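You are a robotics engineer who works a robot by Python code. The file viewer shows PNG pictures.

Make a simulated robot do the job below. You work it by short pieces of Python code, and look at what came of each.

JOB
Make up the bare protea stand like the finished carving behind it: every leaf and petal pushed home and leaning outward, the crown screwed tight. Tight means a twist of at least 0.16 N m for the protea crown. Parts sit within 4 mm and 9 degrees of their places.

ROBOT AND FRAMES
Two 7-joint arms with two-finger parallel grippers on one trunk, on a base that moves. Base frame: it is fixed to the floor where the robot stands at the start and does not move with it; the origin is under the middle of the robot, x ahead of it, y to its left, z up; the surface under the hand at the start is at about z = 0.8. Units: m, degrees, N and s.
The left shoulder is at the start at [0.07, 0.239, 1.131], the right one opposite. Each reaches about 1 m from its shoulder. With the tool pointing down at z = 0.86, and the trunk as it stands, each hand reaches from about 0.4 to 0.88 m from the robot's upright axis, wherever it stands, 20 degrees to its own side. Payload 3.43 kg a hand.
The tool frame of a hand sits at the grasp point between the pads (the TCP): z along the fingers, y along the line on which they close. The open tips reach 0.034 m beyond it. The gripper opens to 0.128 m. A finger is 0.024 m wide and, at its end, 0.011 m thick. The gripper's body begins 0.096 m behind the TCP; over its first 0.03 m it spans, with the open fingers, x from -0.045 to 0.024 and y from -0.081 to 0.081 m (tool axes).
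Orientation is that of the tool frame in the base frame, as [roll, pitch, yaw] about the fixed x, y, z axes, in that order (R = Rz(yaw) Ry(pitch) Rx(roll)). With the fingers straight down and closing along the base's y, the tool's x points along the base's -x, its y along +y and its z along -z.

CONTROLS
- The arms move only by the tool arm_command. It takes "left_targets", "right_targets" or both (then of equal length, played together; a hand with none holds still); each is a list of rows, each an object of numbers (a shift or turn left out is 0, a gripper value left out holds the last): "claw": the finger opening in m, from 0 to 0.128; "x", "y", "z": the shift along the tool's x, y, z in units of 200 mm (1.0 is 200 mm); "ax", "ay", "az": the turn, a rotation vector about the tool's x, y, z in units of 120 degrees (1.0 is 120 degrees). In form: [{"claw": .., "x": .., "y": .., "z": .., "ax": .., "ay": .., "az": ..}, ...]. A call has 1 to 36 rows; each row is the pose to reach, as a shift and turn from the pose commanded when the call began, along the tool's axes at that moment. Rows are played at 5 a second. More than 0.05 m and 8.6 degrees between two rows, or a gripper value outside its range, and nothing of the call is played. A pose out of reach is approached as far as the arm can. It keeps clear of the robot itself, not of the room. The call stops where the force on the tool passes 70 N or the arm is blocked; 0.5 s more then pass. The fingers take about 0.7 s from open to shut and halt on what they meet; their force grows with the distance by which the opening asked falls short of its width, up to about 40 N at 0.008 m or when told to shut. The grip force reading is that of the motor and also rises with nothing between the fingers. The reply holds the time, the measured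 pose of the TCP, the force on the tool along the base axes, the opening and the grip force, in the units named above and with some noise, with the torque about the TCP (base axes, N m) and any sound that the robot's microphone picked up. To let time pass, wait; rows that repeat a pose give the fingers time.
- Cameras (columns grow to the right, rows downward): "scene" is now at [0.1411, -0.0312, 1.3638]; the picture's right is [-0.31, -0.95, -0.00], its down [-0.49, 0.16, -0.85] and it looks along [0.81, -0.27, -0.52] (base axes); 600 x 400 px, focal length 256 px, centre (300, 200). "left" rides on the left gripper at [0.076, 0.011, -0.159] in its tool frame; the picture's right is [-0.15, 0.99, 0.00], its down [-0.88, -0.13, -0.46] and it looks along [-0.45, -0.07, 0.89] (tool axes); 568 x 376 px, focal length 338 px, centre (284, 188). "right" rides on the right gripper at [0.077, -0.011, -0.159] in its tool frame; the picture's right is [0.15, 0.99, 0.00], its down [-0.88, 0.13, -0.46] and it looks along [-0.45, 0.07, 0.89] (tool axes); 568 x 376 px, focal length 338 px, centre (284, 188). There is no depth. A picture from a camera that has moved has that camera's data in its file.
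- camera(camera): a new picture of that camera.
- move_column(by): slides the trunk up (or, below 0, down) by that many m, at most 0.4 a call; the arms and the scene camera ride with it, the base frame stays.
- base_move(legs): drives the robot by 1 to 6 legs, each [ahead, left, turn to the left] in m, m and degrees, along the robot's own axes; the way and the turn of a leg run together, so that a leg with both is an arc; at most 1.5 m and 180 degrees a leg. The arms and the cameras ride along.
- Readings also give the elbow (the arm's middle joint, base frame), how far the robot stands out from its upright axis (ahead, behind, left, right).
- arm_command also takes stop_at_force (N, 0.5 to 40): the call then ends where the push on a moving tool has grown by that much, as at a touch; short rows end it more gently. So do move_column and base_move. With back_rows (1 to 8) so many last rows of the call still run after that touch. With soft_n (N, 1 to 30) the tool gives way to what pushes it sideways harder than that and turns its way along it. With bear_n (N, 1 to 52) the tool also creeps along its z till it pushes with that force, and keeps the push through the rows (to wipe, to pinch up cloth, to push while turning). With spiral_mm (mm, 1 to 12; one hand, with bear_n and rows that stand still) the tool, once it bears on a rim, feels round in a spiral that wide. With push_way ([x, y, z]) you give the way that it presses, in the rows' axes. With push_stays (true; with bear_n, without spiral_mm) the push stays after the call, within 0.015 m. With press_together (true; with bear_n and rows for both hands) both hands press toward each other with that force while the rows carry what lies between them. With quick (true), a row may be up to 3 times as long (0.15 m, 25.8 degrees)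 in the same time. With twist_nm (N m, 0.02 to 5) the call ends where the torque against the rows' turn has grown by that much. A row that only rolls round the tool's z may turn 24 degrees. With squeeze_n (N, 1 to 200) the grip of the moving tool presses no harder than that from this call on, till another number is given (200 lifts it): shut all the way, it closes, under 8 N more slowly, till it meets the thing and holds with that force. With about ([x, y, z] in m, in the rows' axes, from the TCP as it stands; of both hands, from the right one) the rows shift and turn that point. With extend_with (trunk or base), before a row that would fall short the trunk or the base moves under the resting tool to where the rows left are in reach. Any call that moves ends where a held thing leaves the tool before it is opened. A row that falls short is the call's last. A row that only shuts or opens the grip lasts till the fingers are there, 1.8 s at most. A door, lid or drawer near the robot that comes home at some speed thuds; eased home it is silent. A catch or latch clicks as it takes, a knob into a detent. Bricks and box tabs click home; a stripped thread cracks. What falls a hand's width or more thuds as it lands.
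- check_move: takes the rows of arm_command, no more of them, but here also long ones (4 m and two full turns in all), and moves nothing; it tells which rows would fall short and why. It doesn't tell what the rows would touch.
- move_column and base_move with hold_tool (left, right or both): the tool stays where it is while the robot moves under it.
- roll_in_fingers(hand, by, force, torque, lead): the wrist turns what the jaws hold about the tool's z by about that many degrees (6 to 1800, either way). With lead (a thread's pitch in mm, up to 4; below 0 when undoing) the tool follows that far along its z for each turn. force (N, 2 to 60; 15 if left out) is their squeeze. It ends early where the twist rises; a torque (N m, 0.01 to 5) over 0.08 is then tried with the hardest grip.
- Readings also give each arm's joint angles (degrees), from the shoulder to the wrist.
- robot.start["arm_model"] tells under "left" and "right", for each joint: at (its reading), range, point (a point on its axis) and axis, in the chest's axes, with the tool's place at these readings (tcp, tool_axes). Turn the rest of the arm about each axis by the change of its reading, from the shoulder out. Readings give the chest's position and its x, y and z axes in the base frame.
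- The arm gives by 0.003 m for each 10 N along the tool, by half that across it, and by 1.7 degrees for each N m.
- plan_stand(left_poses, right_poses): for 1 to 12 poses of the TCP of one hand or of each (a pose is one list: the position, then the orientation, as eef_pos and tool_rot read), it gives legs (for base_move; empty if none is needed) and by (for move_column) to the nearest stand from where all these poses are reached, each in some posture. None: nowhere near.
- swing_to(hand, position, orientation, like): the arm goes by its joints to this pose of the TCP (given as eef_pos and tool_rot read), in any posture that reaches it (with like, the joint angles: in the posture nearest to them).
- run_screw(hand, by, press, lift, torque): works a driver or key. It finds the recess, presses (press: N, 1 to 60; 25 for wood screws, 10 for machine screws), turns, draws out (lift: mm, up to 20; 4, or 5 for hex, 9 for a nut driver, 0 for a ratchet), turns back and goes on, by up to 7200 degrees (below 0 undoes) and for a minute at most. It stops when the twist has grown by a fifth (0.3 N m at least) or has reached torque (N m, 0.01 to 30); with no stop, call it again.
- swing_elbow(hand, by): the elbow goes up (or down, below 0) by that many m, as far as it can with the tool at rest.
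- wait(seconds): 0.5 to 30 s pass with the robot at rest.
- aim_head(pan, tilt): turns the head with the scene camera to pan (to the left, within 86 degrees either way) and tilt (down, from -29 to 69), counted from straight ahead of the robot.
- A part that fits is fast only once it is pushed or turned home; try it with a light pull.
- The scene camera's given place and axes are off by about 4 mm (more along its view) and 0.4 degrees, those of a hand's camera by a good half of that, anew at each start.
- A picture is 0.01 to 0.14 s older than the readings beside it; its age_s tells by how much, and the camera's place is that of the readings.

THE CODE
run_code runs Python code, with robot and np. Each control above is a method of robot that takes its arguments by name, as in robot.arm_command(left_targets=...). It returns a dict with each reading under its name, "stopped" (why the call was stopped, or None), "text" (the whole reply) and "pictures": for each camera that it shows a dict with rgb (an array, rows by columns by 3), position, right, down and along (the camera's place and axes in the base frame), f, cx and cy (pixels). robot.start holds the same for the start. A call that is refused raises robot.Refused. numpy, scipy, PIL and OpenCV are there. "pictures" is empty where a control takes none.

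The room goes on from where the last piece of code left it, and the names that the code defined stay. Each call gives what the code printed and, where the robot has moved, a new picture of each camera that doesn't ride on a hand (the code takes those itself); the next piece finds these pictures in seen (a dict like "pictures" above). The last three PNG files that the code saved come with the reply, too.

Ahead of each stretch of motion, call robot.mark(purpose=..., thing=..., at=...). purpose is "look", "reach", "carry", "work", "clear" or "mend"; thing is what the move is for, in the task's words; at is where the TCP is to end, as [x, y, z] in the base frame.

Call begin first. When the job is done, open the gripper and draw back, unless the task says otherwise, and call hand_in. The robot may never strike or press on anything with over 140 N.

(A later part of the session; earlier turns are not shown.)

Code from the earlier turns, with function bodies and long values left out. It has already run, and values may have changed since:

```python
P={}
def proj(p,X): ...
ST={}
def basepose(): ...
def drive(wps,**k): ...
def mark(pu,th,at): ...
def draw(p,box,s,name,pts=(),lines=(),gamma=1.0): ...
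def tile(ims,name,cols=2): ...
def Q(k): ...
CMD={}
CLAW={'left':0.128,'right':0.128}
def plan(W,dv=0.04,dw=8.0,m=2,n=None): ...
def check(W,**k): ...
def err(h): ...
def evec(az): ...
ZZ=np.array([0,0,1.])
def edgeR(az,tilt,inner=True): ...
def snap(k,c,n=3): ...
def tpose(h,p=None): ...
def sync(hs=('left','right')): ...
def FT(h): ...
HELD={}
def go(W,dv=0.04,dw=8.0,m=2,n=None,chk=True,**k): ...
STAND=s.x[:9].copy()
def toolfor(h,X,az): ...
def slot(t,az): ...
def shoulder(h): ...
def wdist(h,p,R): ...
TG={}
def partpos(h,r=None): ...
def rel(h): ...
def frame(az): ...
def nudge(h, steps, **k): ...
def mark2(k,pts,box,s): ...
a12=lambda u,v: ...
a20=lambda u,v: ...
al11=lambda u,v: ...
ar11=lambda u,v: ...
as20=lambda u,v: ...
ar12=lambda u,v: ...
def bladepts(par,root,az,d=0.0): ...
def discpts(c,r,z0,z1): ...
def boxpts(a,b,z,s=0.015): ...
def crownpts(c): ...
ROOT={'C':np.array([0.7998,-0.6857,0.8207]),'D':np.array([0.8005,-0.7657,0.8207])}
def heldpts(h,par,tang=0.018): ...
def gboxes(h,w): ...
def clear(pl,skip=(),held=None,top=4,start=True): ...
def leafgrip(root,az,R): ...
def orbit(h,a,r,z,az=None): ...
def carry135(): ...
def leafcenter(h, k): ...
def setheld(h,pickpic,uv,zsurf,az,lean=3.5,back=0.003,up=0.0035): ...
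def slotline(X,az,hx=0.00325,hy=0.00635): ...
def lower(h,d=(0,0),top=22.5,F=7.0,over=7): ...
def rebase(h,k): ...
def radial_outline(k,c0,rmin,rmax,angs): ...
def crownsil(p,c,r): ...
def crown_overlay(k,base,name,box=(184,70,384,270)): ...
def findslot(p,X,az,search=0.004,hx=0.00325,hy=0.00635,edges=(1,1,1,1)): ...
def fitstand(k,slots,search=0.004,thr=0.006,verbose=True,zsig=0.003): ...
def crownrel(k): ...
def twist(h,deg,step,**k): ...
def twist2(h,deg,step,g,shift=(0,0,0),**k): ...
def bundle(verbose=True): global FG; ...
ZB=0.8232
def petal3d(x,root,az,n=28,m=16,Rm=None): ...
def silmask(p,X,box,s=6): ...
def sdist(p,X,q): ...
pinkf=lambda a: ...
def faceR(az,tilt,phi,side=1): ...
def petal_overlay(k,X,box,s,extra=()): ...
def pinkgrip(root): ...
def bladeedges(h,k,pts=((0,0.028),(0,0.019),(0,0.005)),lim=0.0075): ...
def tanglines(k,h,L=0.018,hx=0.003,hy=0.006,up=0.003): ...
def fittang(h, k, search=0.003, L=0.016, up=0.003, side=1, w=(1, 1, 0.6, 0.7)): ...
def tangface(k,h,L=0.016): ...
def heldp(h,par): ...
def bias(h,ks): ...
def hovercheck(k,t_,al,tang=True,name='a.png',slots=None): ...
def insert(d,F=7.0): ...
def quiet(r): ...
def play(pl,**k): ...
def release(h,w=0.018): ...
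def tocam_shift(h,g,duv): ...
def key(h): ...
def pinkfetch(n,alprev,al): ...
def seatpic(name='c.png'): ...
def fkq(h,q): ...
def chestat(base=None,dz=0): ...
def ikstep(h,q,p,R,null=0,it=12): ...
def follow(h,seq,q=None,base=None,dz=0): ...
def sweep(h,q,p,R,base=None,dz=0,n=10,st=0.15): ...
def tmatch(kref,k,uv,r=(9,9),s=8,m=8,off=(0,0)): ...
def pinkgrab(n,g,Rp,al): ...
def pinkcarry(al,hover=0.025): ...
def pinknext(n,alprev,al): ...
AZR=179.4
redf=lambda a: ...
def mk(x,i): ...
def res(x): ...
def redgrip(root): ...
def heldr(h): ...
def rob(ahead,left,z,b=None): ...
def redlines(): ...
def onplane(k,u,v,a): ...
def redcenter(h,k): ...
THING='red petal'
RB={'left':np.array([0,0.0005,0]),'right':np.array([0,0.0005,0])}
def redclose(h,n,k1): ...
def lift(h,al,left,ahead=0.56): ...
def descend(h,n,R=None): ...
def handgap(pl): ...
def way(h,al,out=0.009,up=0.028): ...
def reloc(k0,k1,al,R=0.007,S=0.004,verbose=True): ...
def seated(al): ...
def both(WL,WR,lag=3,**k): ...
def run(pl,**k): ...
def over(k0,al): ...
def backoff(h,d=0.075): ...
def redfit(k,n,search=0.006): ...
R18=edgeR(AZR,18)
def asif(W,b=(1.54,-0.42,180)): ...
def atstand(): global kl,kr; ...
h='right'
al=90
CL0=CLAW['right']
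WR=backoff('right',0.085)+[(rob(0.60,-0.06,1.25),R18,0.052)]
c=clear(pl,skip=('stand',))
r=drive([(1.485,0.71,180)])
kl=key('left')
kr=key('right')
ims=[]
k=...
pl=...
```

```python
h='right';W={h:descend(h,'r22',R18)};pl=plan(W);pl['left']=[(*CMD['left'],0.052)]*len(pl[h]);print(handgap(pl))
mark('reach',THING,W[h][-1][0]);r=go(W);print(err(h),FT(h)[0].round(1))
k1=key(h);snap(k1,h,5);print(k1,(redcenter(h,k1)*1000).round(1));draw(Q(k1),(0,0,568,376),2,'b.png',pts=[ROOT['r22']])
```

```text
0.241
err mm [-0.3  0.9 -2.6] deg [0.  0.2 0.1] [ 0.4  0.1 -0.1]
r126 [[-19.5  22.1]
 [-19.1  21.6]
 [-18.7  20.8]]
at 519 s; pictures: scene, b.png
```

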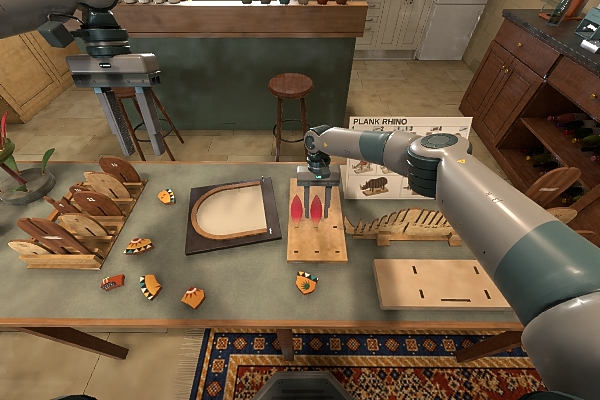

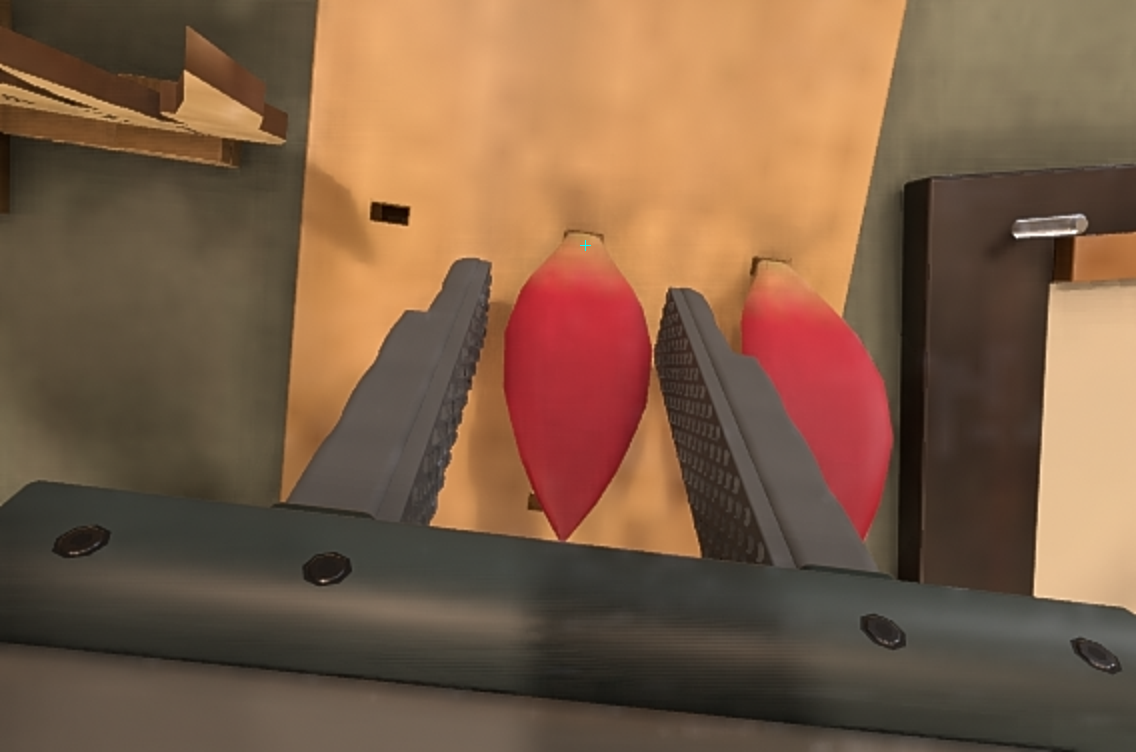

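```python
kR=redclose('right','r22',k1)
u,v=proj(Q(kR),ROOT['r22']).astype(int);draw(Q(kR),(u-24,v-20,u+24,v+20),16,'a.png',gamma=.9);print(kR,u-24,v-20)
WR=lift('right',45,-0.21,0.50);WL=descend('left','r21',R18)
for lag in(-2,-4,-6):
    pl=both(WL,WR,lag);print(lag,len(pl['left']),handgap(pl),clear(pl,skip=('rboard',),held={'right':heldr('right')}))
check({'right':WR+asif(way('right',45)+[toolfor('right',*slot('O',45))])})
```

```text
right r22 dy 1.2 width 40.6
w 0.0395 [0.7 0.2 2.4]
r127 268 103
-2 21 0.106 [(4, 'l', 'r21', 'tip+', 18), (13, 'r', 'r21', 'fin+', 0), (63, 'r', 'skel', 'tip-', 1), (116, 'l', 'skel', 'fin-', 18)]
-4 21 0.136 [(4, 'l', 'r21', 'tip+', 20), (13, 'r', 'r21', 'fin+', 0), (63, 'r', 'skel', 'tip-', 1), (116, 'l', 'skel', 'fin-', 20)]
-6 22 0.168 [(4, 'l', 'r21', 'tip+', 22), (13, 'r', 'r21', 'fin+', 0), (63, 'r', 'skel', 'tip-', 1), (116, 'l', 'skel', 'fin-', 22)]
28 every row is in reach
at 520 s; pictures: scene, a.png
```

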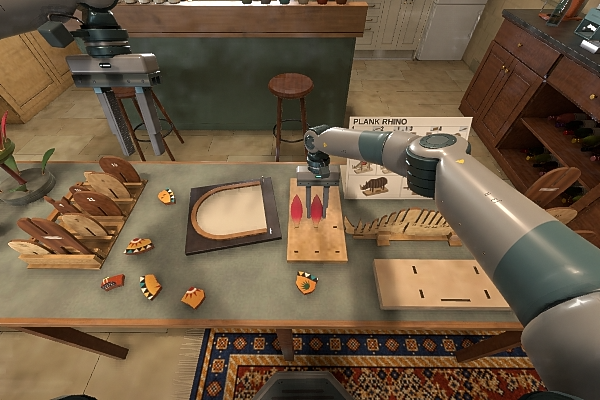

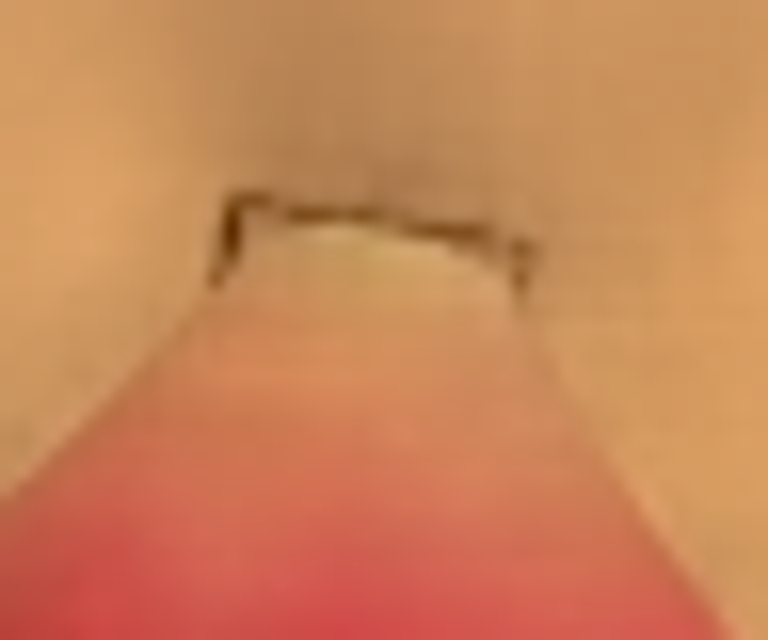

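```python
setheld('right',kR,(291.8,116.75),ZB,AZR,lean=2.2,back=0.0031,up=0.0);print((HELD['right']['g']*1000).round(1))
WR=lift('right',45,-0.21,0.50);pl=both(WL,WR,-4)
mark('reach',THING,WL[-1][0]);r=run(pl);print(err('left'),FT('left')[0].round(1),ST['right_grip_width'])
h='left';k1=key(h);snap(k1,h,5);print(k1,(redcenter(h,k1)*1000).round(1));draw(Q(k1),(0,0,568,376),2,'b.png',pts=[ROOT['r21']])
```

```text
[11.1  0.9 70.7]
err mm [-1.8  1.5 -2.2] deg [-0.1  -0.1   0.07] [ 0.   0.2 -0.5] 0.0395
l128 [[-18.2  23.3]
 [-17.8  23.2]
 [-16.9  22.5]]
at 525 s; pictures: scene, b.png
```

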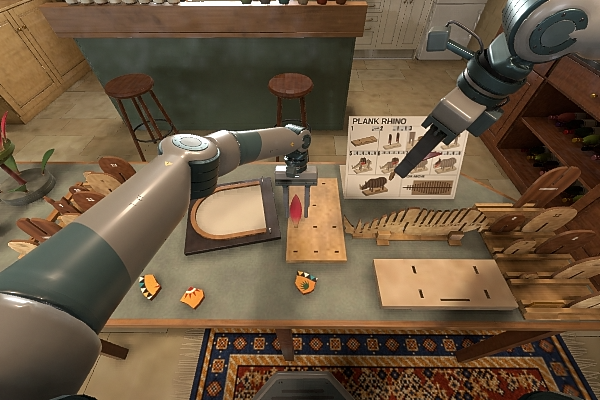

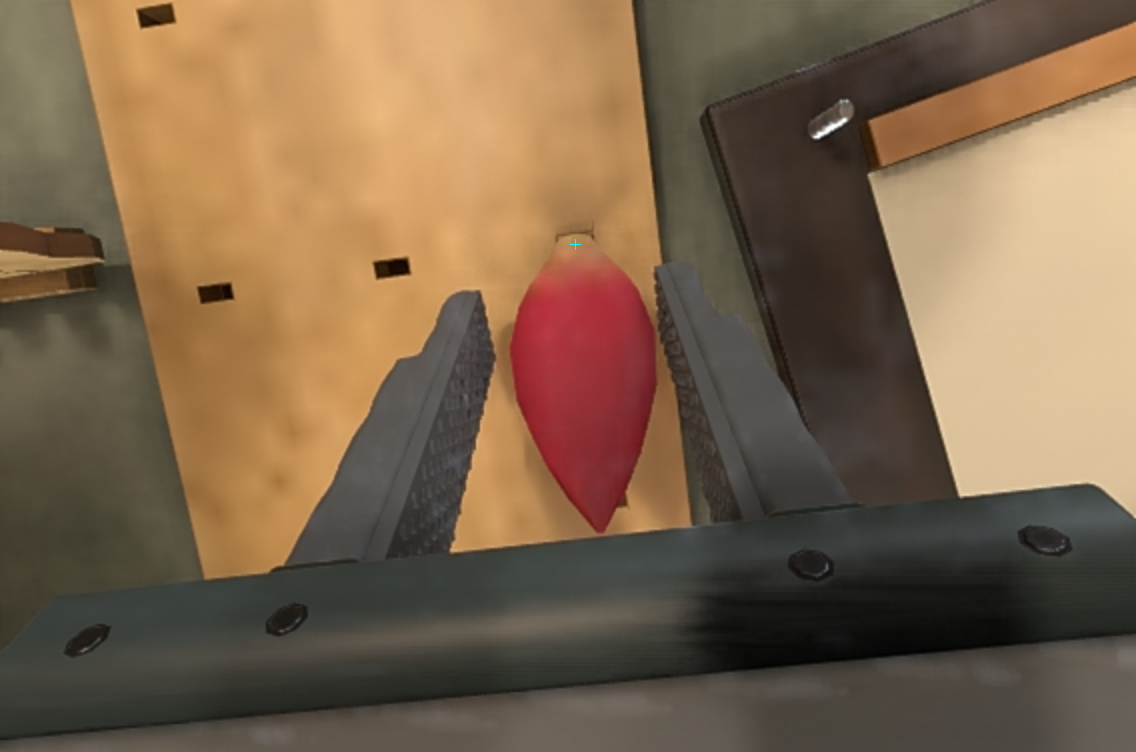

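```python
kL=redclose('left','r21',k1)
u,v=proj(Q(kL),ROOT['r21']).astype(int);draw(Q(kL),(u-24,v-20,u+24,v+20),16,'a.png',gamma=.9);print(kL,u-24,v-20)
WL=lift('left',359.2,0.06,0.49);pl=plan({'left':WL});print(clear(pl,skip=('rboard',),held={'left':heldr('left')}))
Wf=WL+asif(way('left',0)+[toolfor('left',*slot('O',0))]);pl=plan({'left':Wf});pl['right']=[(*CMD['right'],0.04)]*len(pl['left']);print(handgap(pl),[round(wdist('left',*w[:2]),3) for w in Wf])
check({'left':Wf})
```

```text
left r21 dy 2.7 width 40.6
w 0.0393 [-1.5  0.   2.4]
l129 262 102
[(124, 'l', 'skel', 'body', 0), (171, 'l', 'card', 'body', 0)]
0.103 [np.float64(0.729), np.float64(0.716), np.float64(0.548), np.float64(0.411), np.float64(0.391), np.float64(0.403), np.float64(0.413)]
32 every row is in reach
at 527 s; pictures: scene, a.png
```

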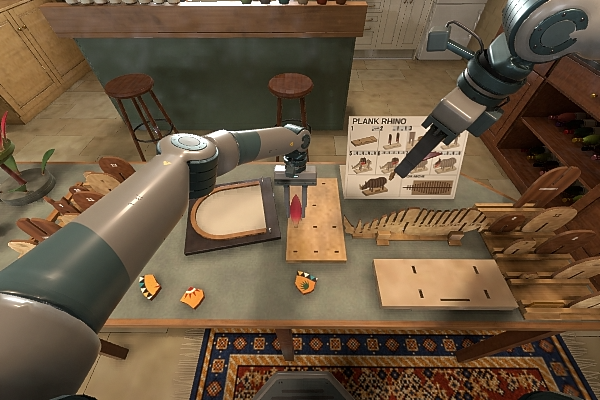

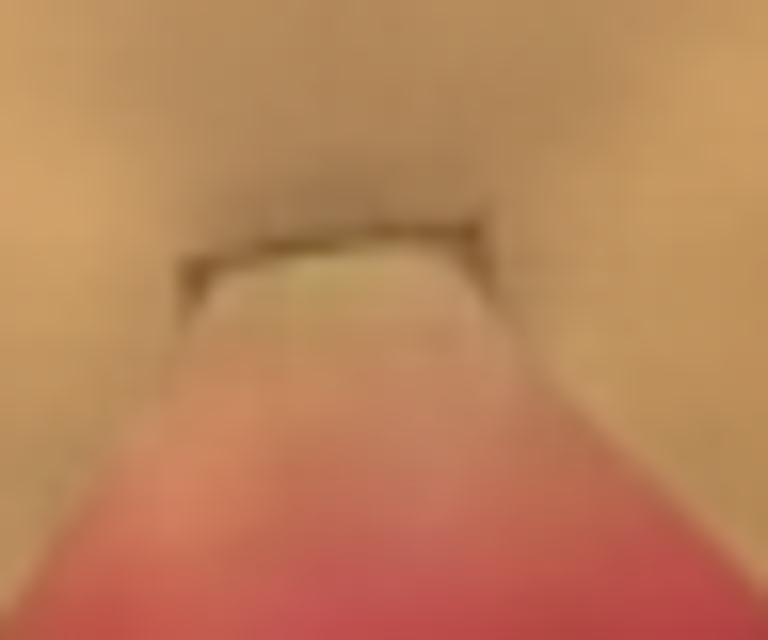

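```python
setheld('left',kL,(282.9,117.3),ZB,AZR,lean=2.2,back=0.0031,up=0.0);print((HELD['left']['g']*1000).round(1))
WL=lift('left',359.2,0.06,0.49);mark('carry',THING,toolfor('left',*slot('O',0))[0]);go({'left':WL})
print(ST['stands out'],ST['left_joint angles'],ST['left_elbow'])
r=drive([(1.54,-0.42,180)]);print(r['stopped'],basepose());sync(['left','right']);atstand()
```

```text
[11.6 -0.2 71. ]
[0.539, 0.299, 0.44, 0.643] [135.4, 20.6, -118.8, 126.4, -75.9, 60.1, 94.4] [1.1592, -0.1034, 1.6197]
None [  1.5419  -0.3939 180.5   ]
[ 1.0539 -0.456   1.2471] [ 1.0433 -0.1853  1.2482] 0.0393 0.0395
at 539 s; pictures: scene, b.png, a.png
```

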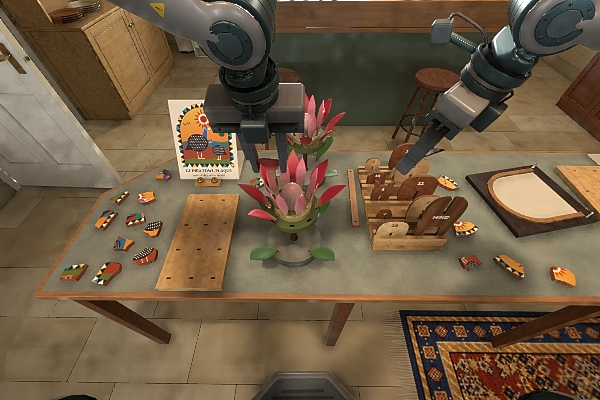

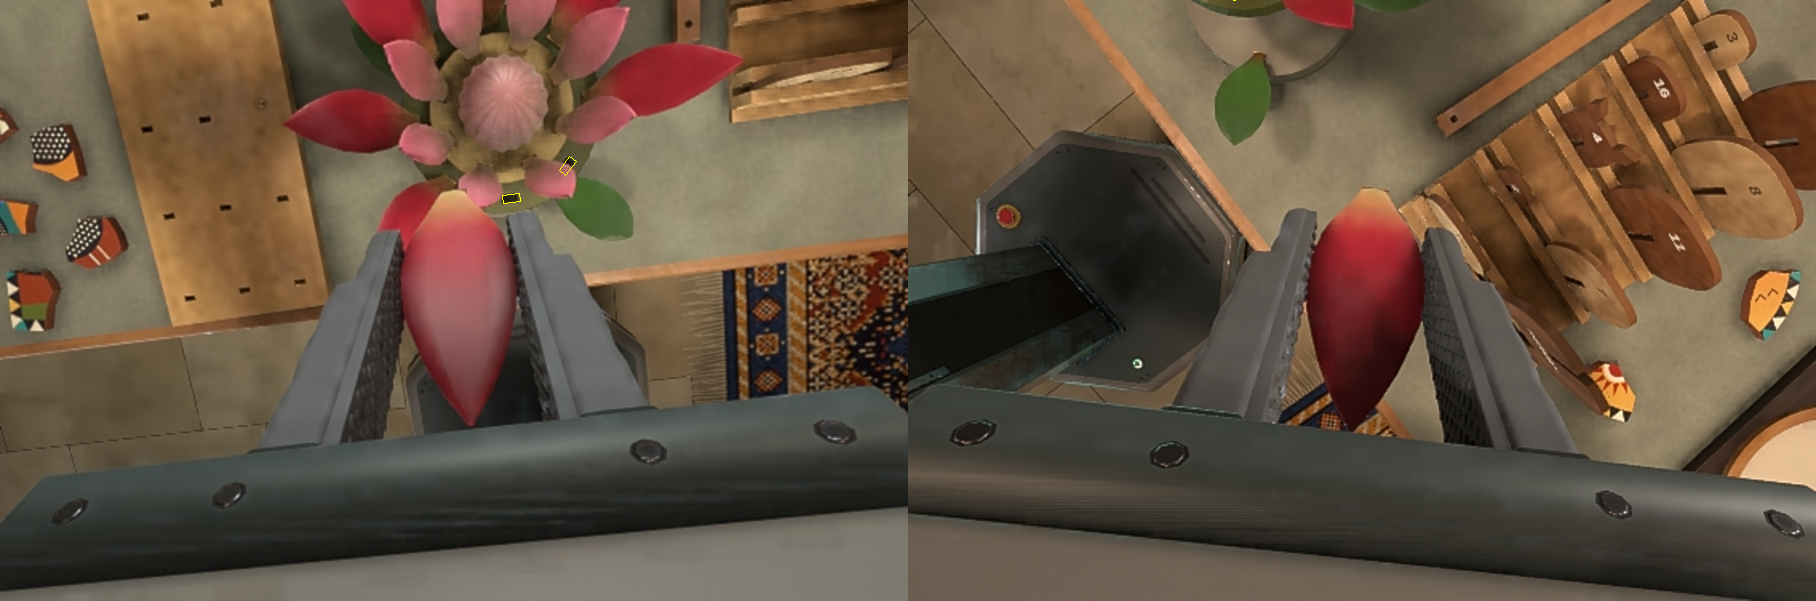

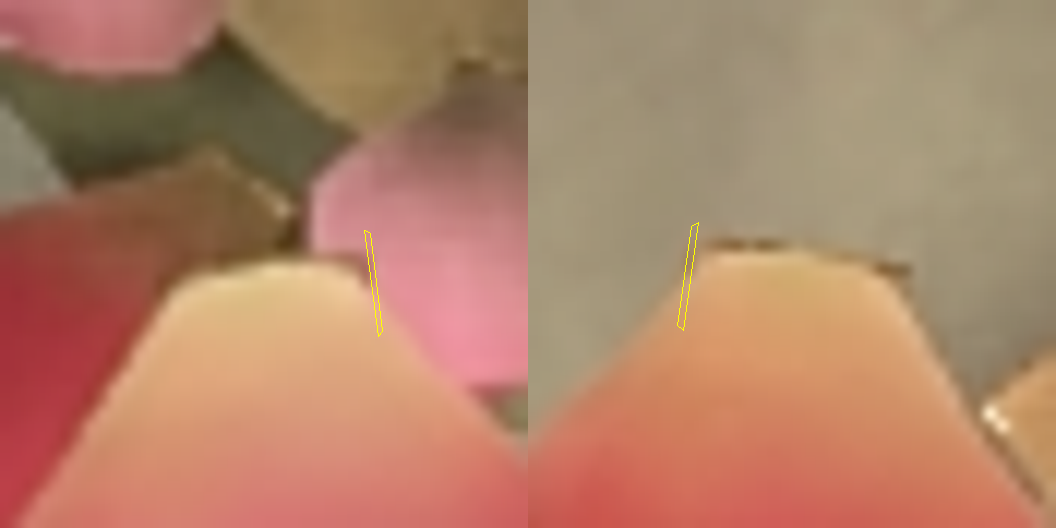

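```python
ims=[]
for h_,k0,k in(('left',kL,kl),('right',kR,kr)):
    u,v=proj(Q(k),partpos(h_,tpose(h_,P[k]))).astype(int)
    for kk in(k0,k): ims.append(draw(Q(kk),(u-20,v-14,u+20,v+14),11,None,gamma=.8,lines=tangface(kk,h_)))
    ut,vt=(294,262) if h_=='left' else (280,265)
    for kk in(k0,k): ims.append(draw(Q(kk),(ut-20,vt-18,ut+20,vt+10),11,None,gamma=.8))
tile(ims,'a.png',cols=4)
```

```text
at 539 s; pictures: a.png
```

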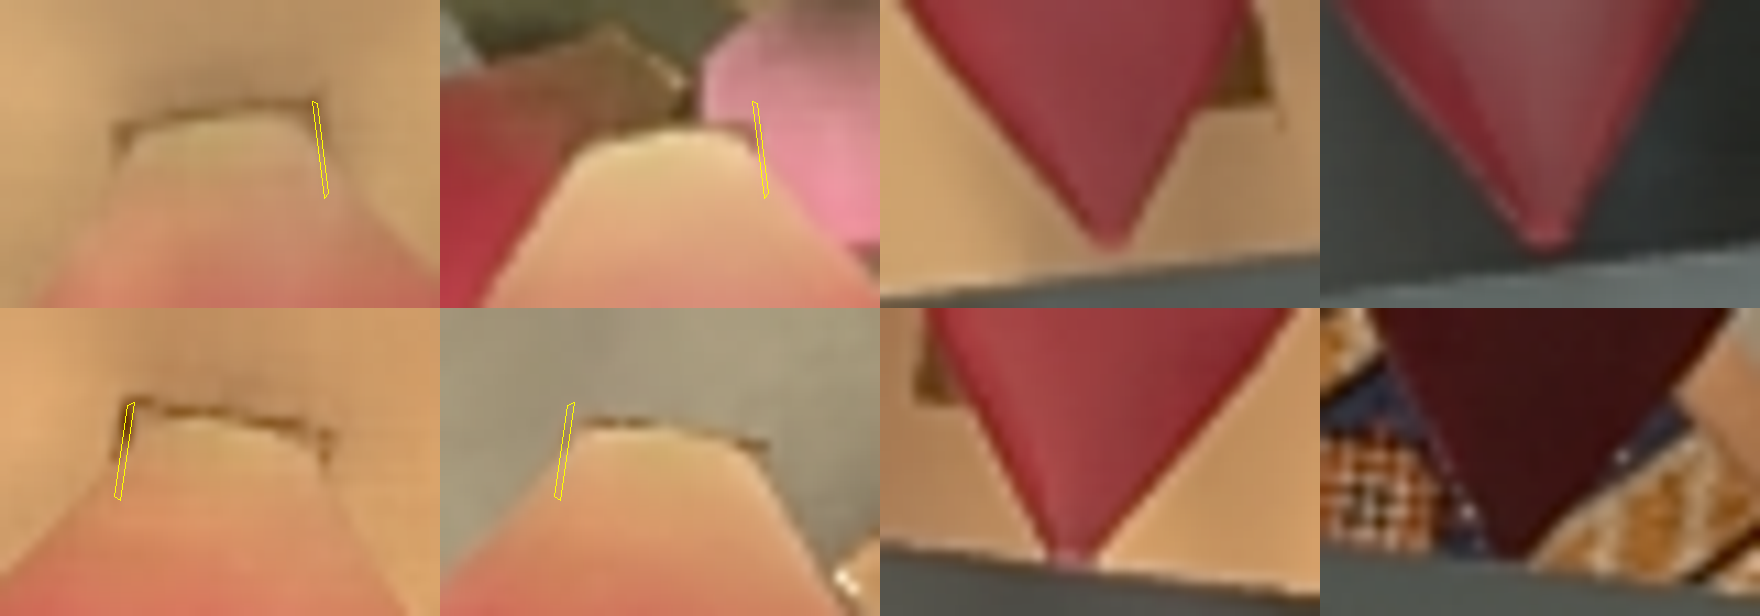

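```python
HELD['left']['g']=HELD['left']['g']+[-0.0012,0.0001,0];HELD['right']['g']=HELD['right']['g']+[-0.0007,0,0]
h='left';al=0;TG[h]=slot('O',al)
W={h:way(h,al,out=0.008,up=0.027)};pl=plan(W);c=clear(pl,skip=('stand',),held={h:heldr(h)});pl['right']=[(*CMD['right'],0.04)]*len(pl[h]);print(len(pl[h]),c,handgap(pl));assert c[0][0]>12
mark('carry',THING,W[h][-1][0]);go(W);print(err(h),FT(h)[0].round(1))
k=key(h);d=hovercheck(k,'O',al,tang=False)
```

```text
7 [(20, 'l', 'I337', 'part', 2), (22, 'l', 'I22', 'part', 7), (22, 'l', 'O315', 'tip-', 7), (37, 'l', 'crownS', 'part', 7)] 0.127
err mm [ 0.8 -1.3 -0.3] deg [ 0.06  0.05 -0.18] [0.4 0.1 0.4]
l132 dxyz mm [-1.03  1.33 -0.  ] dyaw 0.03 n 1 / 1 rms 0.0
slot - tang foot (rad,tan,up) [ -8.68   0.14 -10.67] part rot [ 0.1  0.1 -0.2]
at 541 s; pictures: scene, a.png
```

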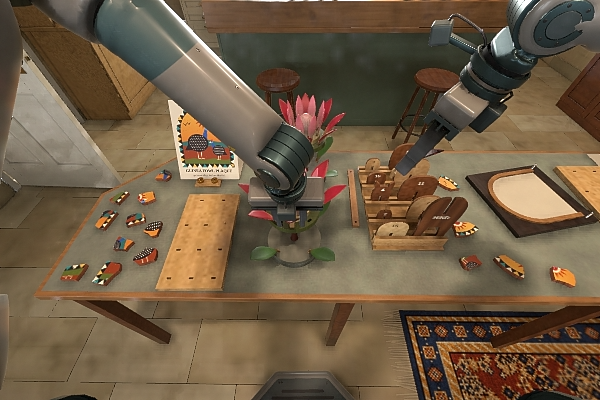

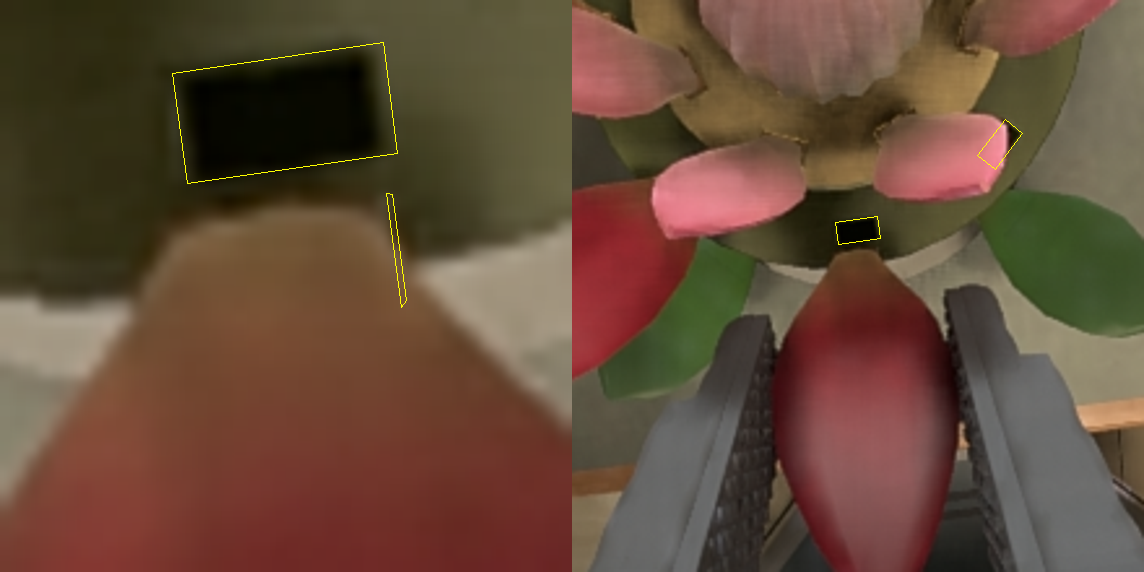

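```python
d=over(k,al)
```

```text
err mm [ 0.4 -0.7  0.2] deg [ 0.06  0.05 -0.21]
-67.5 [ 0.1 -0.4] 0.81
-22.5 [ 0.1 -0.3] 0.69
22.5 [-0.2 -0.5] 0.75
67.5 [-0.2 -0.4] 0.79
l133 d [ 0.77 -0.14 -6.69]
at 543 s; pictures: scene, a.png
```

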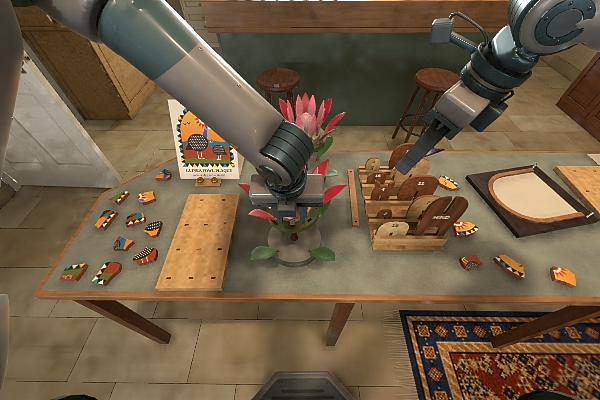

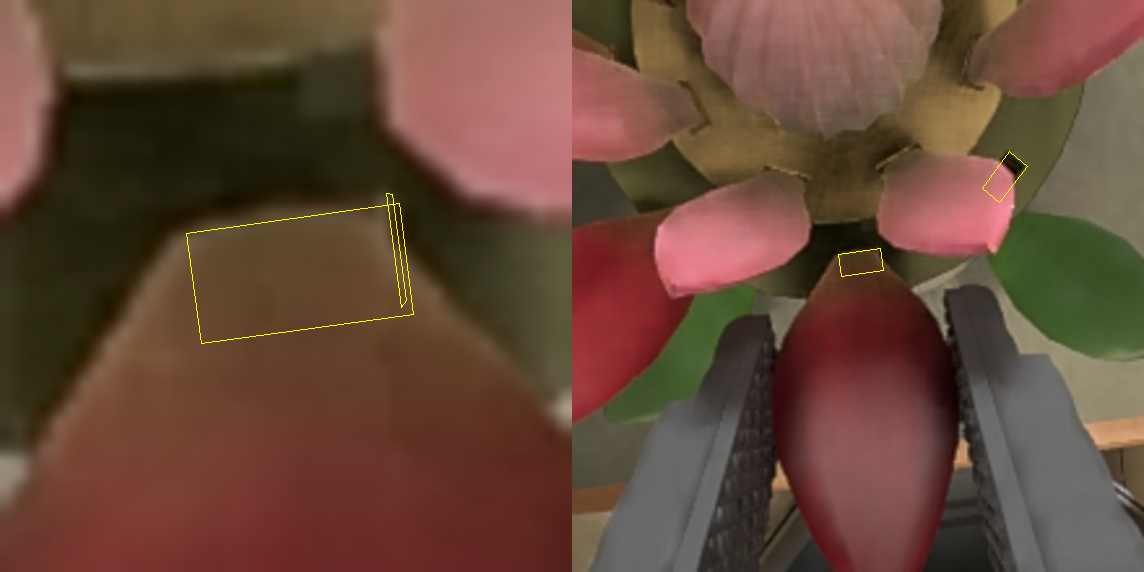

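```python
rest=insert(np.array([0.6,-0.1,-6.7]));print(rel(h));seatpic('c.png')
```

```text
['stopped in row 16 (left hand): the force on the tool changed by as much as was asked; the commanded pose now l']
stop at commanded foot depth 21.6 root above surface 0.0 F [ 0.3  0.2 -0.3]
part(cam) [ 1.2 -0.9  0.5] part(eef) [ 1.9 -1.4 -0.7] cmd [ 1.5 -1.1  0. ] F [ 0.3  0.2 -0.3] T [-0.04 -0.03  0.  ] w 0.0393
at 546 s; pictures: scene, c.png
```

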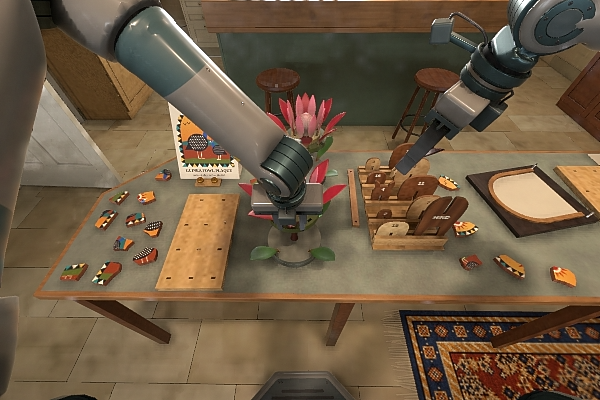

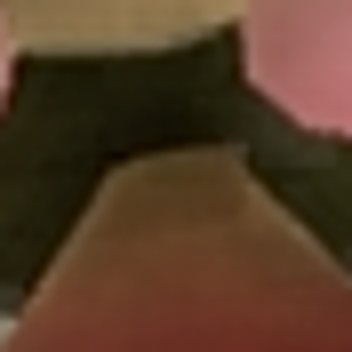

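```python
seated(al)
CL0=CLAW['left'];CLAW['left']=0.05
pe=np.r_[STAND[:2],1.22]+evec(295)*0.31
WL=backoff('left',0.085)+[(pe,edgeR(295,58),0.052)]
WR=way('right',45,out=0.008,up=0.027)
pl=both(WL,WR,5);c=clear(pl,skip=('stand',),held={'right':heldr('right')},top=7);hg=handgap(pl);print(len(pl['left']),hg,c,[round(wdist('left',*s[:2]),3) for s in pl['left']]);check({'left':WL});CLAW['left']=CL0
assert hg>0.06 and c[0][0]>=3 and min(x[0] for x in c if x[1]=='r')>12
```

```text
15 0.135 [(4, 'l', 'O0', 'tip+', 1), (9, 'l', 'O315', 'tip-', 0), (17, 'r', 'I22', 'part', 12), (20, 'r', 'O0', 'tip-', 14), (21, 'r', 'I67', 'part', 12), (23, 'r', 'O90', 'tip+', 14), (25, 'l', 'I22', 'fin+', 0)] [np.float64(0.399), np.float64(0.392), np.float64(0.385), np.float64(0.371), np.float64(0.347), np.float64(0.321), np.float64(0.298), np.float64(0.279), np.float64(0.268), np.float64(0.269), np.float64(0.284), np.float64(0.309), np.float64(0.341), np.float64(0.365), np.float64(0.377)]
15 left hand would fall short: row 7, 8, 9, 10, 11, 12, 13, 14, 15 (row 7: joint 4 at its end (1 is at the shoulder); short by 0.011 m and 4.0 degrees; another posture of the arm reaches the last pose; with extend_with the robot looks for a place from which the rows are in reach)
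at 546 s; pictures: scene
```

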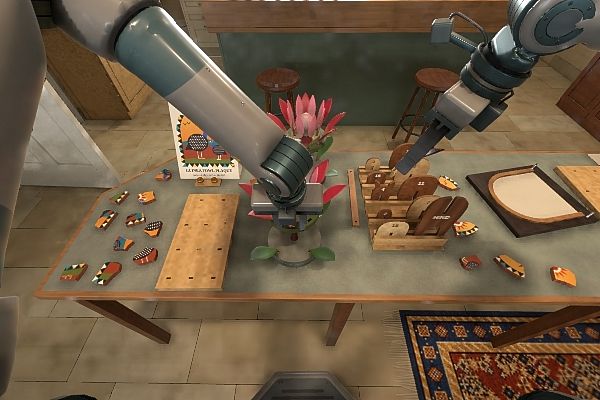

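```python
CL0=CLAW['left'];CLAW['left']=0.05
pe=np.r_[STAND[:2],1.22]+evec(280)*0.28
WL=backoff('left',0.085)+[(np.r_[STAND[:2],1.22]+evec(315)*0.16,edgeR(315,22),0.052),(pe,edgeR(280,52),0.052)]
pl=both(WL,WR,5);c=clear(pl,skip=('stand',),held={'right':heldr('right')},top=9);hg=handgap(pl);print(len(pl['left']),hg,c,[round(float(wdist('left',*s[:2])),3) for s in pl['left']]);check({'left':WL});CLAW['left']=CL0
pl2={'left':pl['left'][5:]};print(clear(pl2,skip=('stand',),start=False))
```

```text
16 0.126 [(4, 'l', 'O0', 'tip+', 1), (9, 'l', 'O315', 'tip-', 0), (17, 'r', 'I22', 'part', 12), (20, 'r', 'O0', 'tip-', 14), (21, 'r', 'I67', 'part', 12), (23, 'r', 'O90', 'tip+', 14), (25, 'l', 'I22', 'fin+', 0), (26, 'l', 'I337', 'tip-', 0), (37, 'r', 'crownS', 'part', 14)] [0.399, 0.392, 0.384, 0.379, 0.368, 0.357, 0.348, 0.342, 0.34, 0.338, 0.346, 0.368, 0.4, 0.44, 0.47, 0.486]
16 every row is in reach
[(61, 'l', 'I337', 'tip-', 0), (70, 'l', 'I22', 'tip+', 0), (75, 'l', 'O0', 'tip+', 0), (76, 'l', 'I292', 'tip-', 0)]
at 546 s; pictures: scene
```

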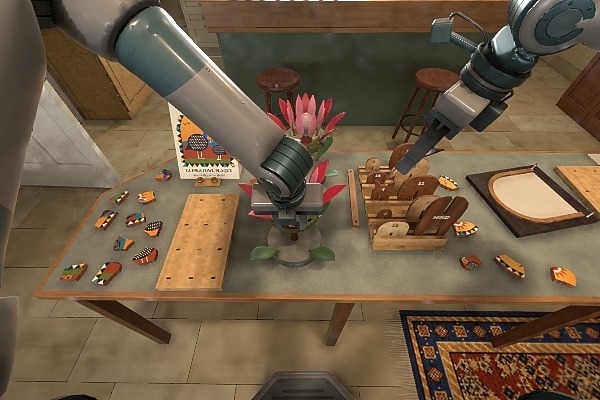

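```python
release('left',0.05);pl=both(WL,WR,5)
h='right';al=45;TG[h]=slot('O',al);mark('carry',THING,WR[-1][0]);run(pl);print(err(h),FT(h)[0].round(1))
k=key(h);d=hovercheck(k,'O',al,tang=False);print(k)
k2=key('left');snap(k2,'left',4);draw(Q(k2),(0,0,568,376),2,'b.png')
```

```text
err mm [ 0.  -0.7  0.1] deg [-0.05  0.02  0.05] [ 1.3 -1.3 -0.5]
r135 dxyz mm [-0.48  0.28  0.01] dyaw 0.01 n 1 / 1 rms 0.0
slot - tang foot (rad,tan,up) [ -7.63   1.11 -11.01] part rot [-0.1  0.   0.1]
r135
at 552 s; pictures: scene, a.png, b.png
```

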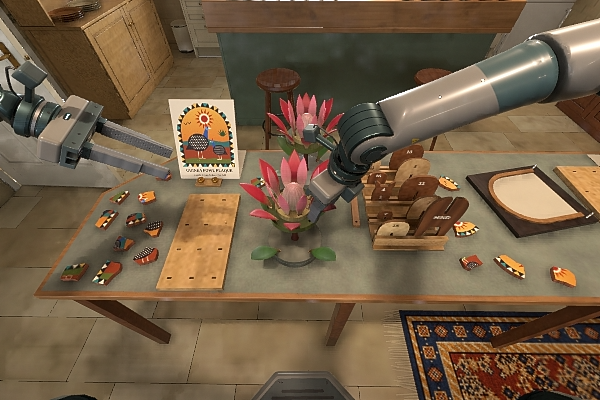

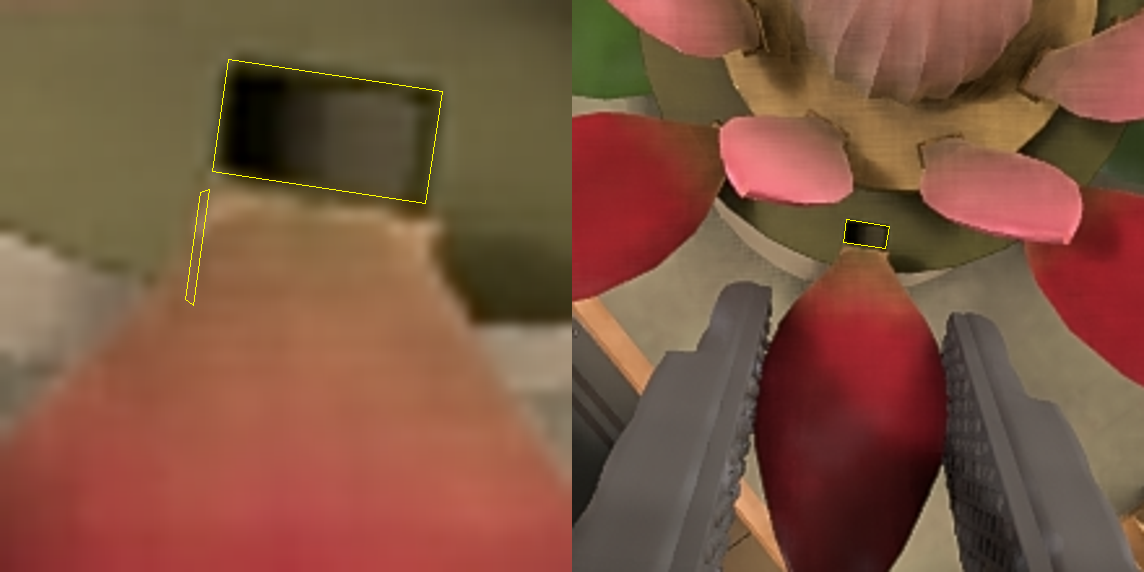

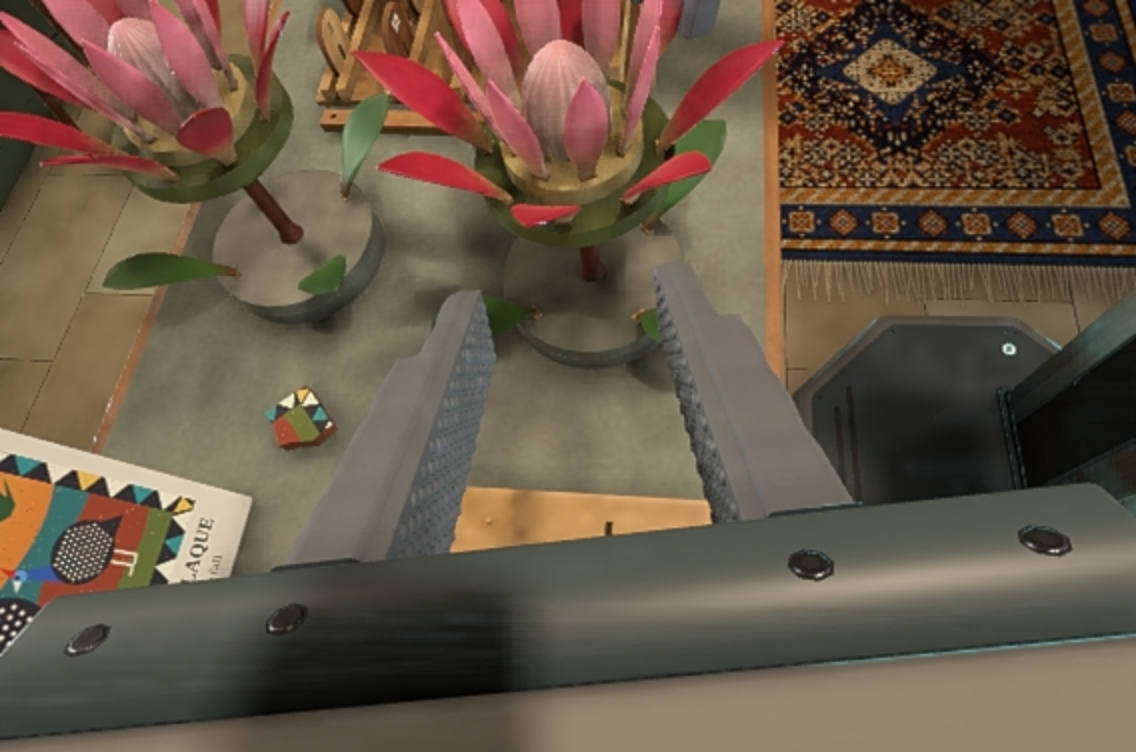

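```python
d=over(k,al)
```

```text
err mm [-0.6 -0.1 -0.1] deg [ 0.02 -0.05  0.03]
-22.5 [-0.5 -1.5] 0.89
22.5 [-0.7 -1.7] 0.69
67.5 [-0.6 -1.7] 0.82
112.5 [-0.5 -1.7] 0.88
r137 d [ 0.13 -0.91 -4.9 ]
at 552 s; pictures: scene, a.png
```

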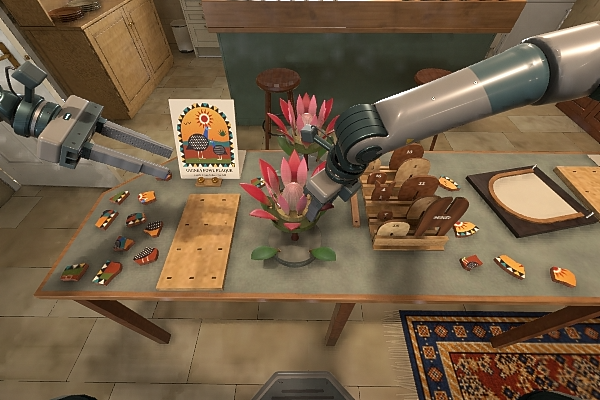

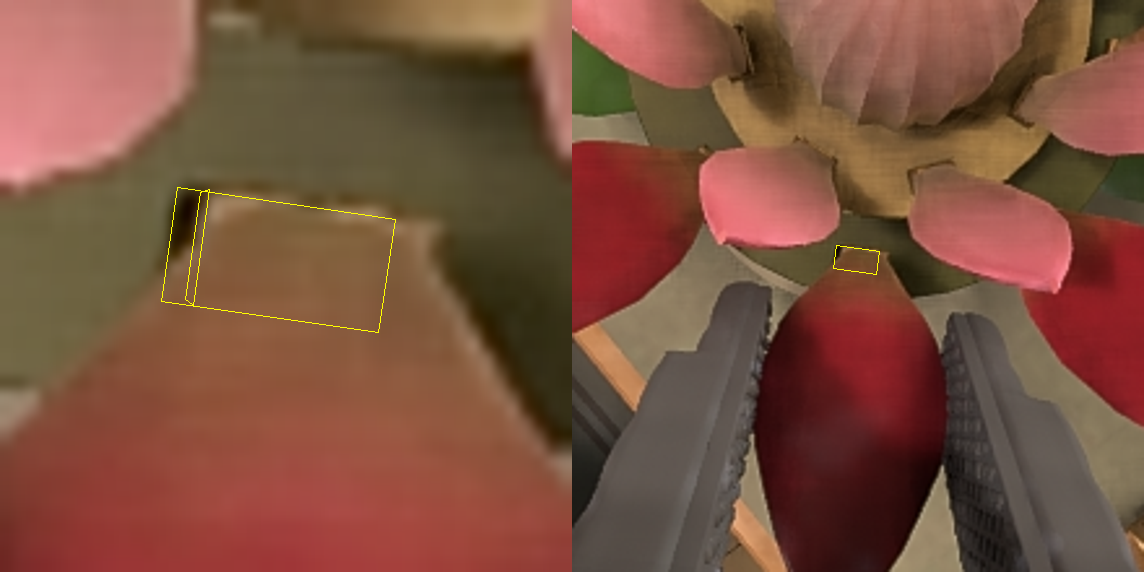

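```python
rest=insert(np.array([0.1,-1.1,-5.2]));print(rel(h));seatpic('c.png')
```

```text
['stopped in row 17 (right hand): the force on the tool changed by as much as was asked; the commanded pose now ']
stop at commanded foot depth 22.8 root above surface -0.5 F [1.1 0.3 0.2]
part(cam) [ 2.   0.8 -0.9] part(eef) [ 0.8 -0.4 -0. ] cmd [ 1.5  0.3 -0.5] F [1.1 0.3 0.2] T [-0.04 -0.04  0.  ] w 0.0395
at 556 s; pictures: scene, c.png
```

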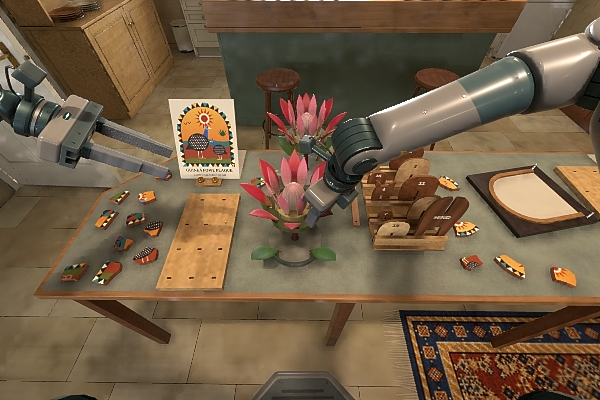

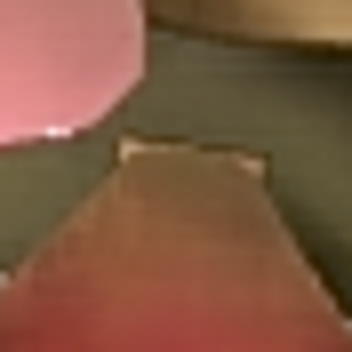

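```python
seated(al)
CL0=CLAW['right'];CLAW['right']=0.05
pe=np.r_[STAND[:2],1.22]+evec(82)*0.29
WR=backoff('right',0.085)+[(np.r_[STAND[:2],1.21]+evec(62)*0.17,edgeR(66,28),0.052),(pe,edgeR(82,60),0.052)]
pl=plan({'right':WR});c=clear(pl,skip=('stand',),top=6);print(c,[round(float(wdist('right',*s[:2])),3) for s in pl['right']]);rr=check({'right':WR});CLAW['right']=CL0
assert c[0][0]>=3 and 'every row is in reach' in rr['text']
release('right',0.05);go({'right':WR})
kl=key('left');snap(kl,'left',6);kr=key('right');snap(kr,'right',6);snap('sEnd','scene',6)
draw(Q(kl),(0,0,568,376),2.2,'a.png');draw(Q(kr),(0,0,568,376),2.2,'b.png');draw(Q('sEnd'),(215,80,385,285),5.5,'c.png')
```

```text
[(4, 'r', 'O45', 'tip+', 1), (6, 'r', 'O0', 'tip-', 0), (10, 'r', 'O90', 'tip+', 0), (26, 'r', 'I22', 'tip-', 0), (26, 'r', 'I67', 'fin+', 0), (44, 'r', 'I112', 'tip+', 0)] [0.411, 0.403, 0.396, 0.388, 0.38, 0.378, 0.38, 0.39, 0.412, 0.444, 0.47, 0.484]
12 every row is in reach
at 560 s; pictures: scene, a.png, b.png, c.png
```

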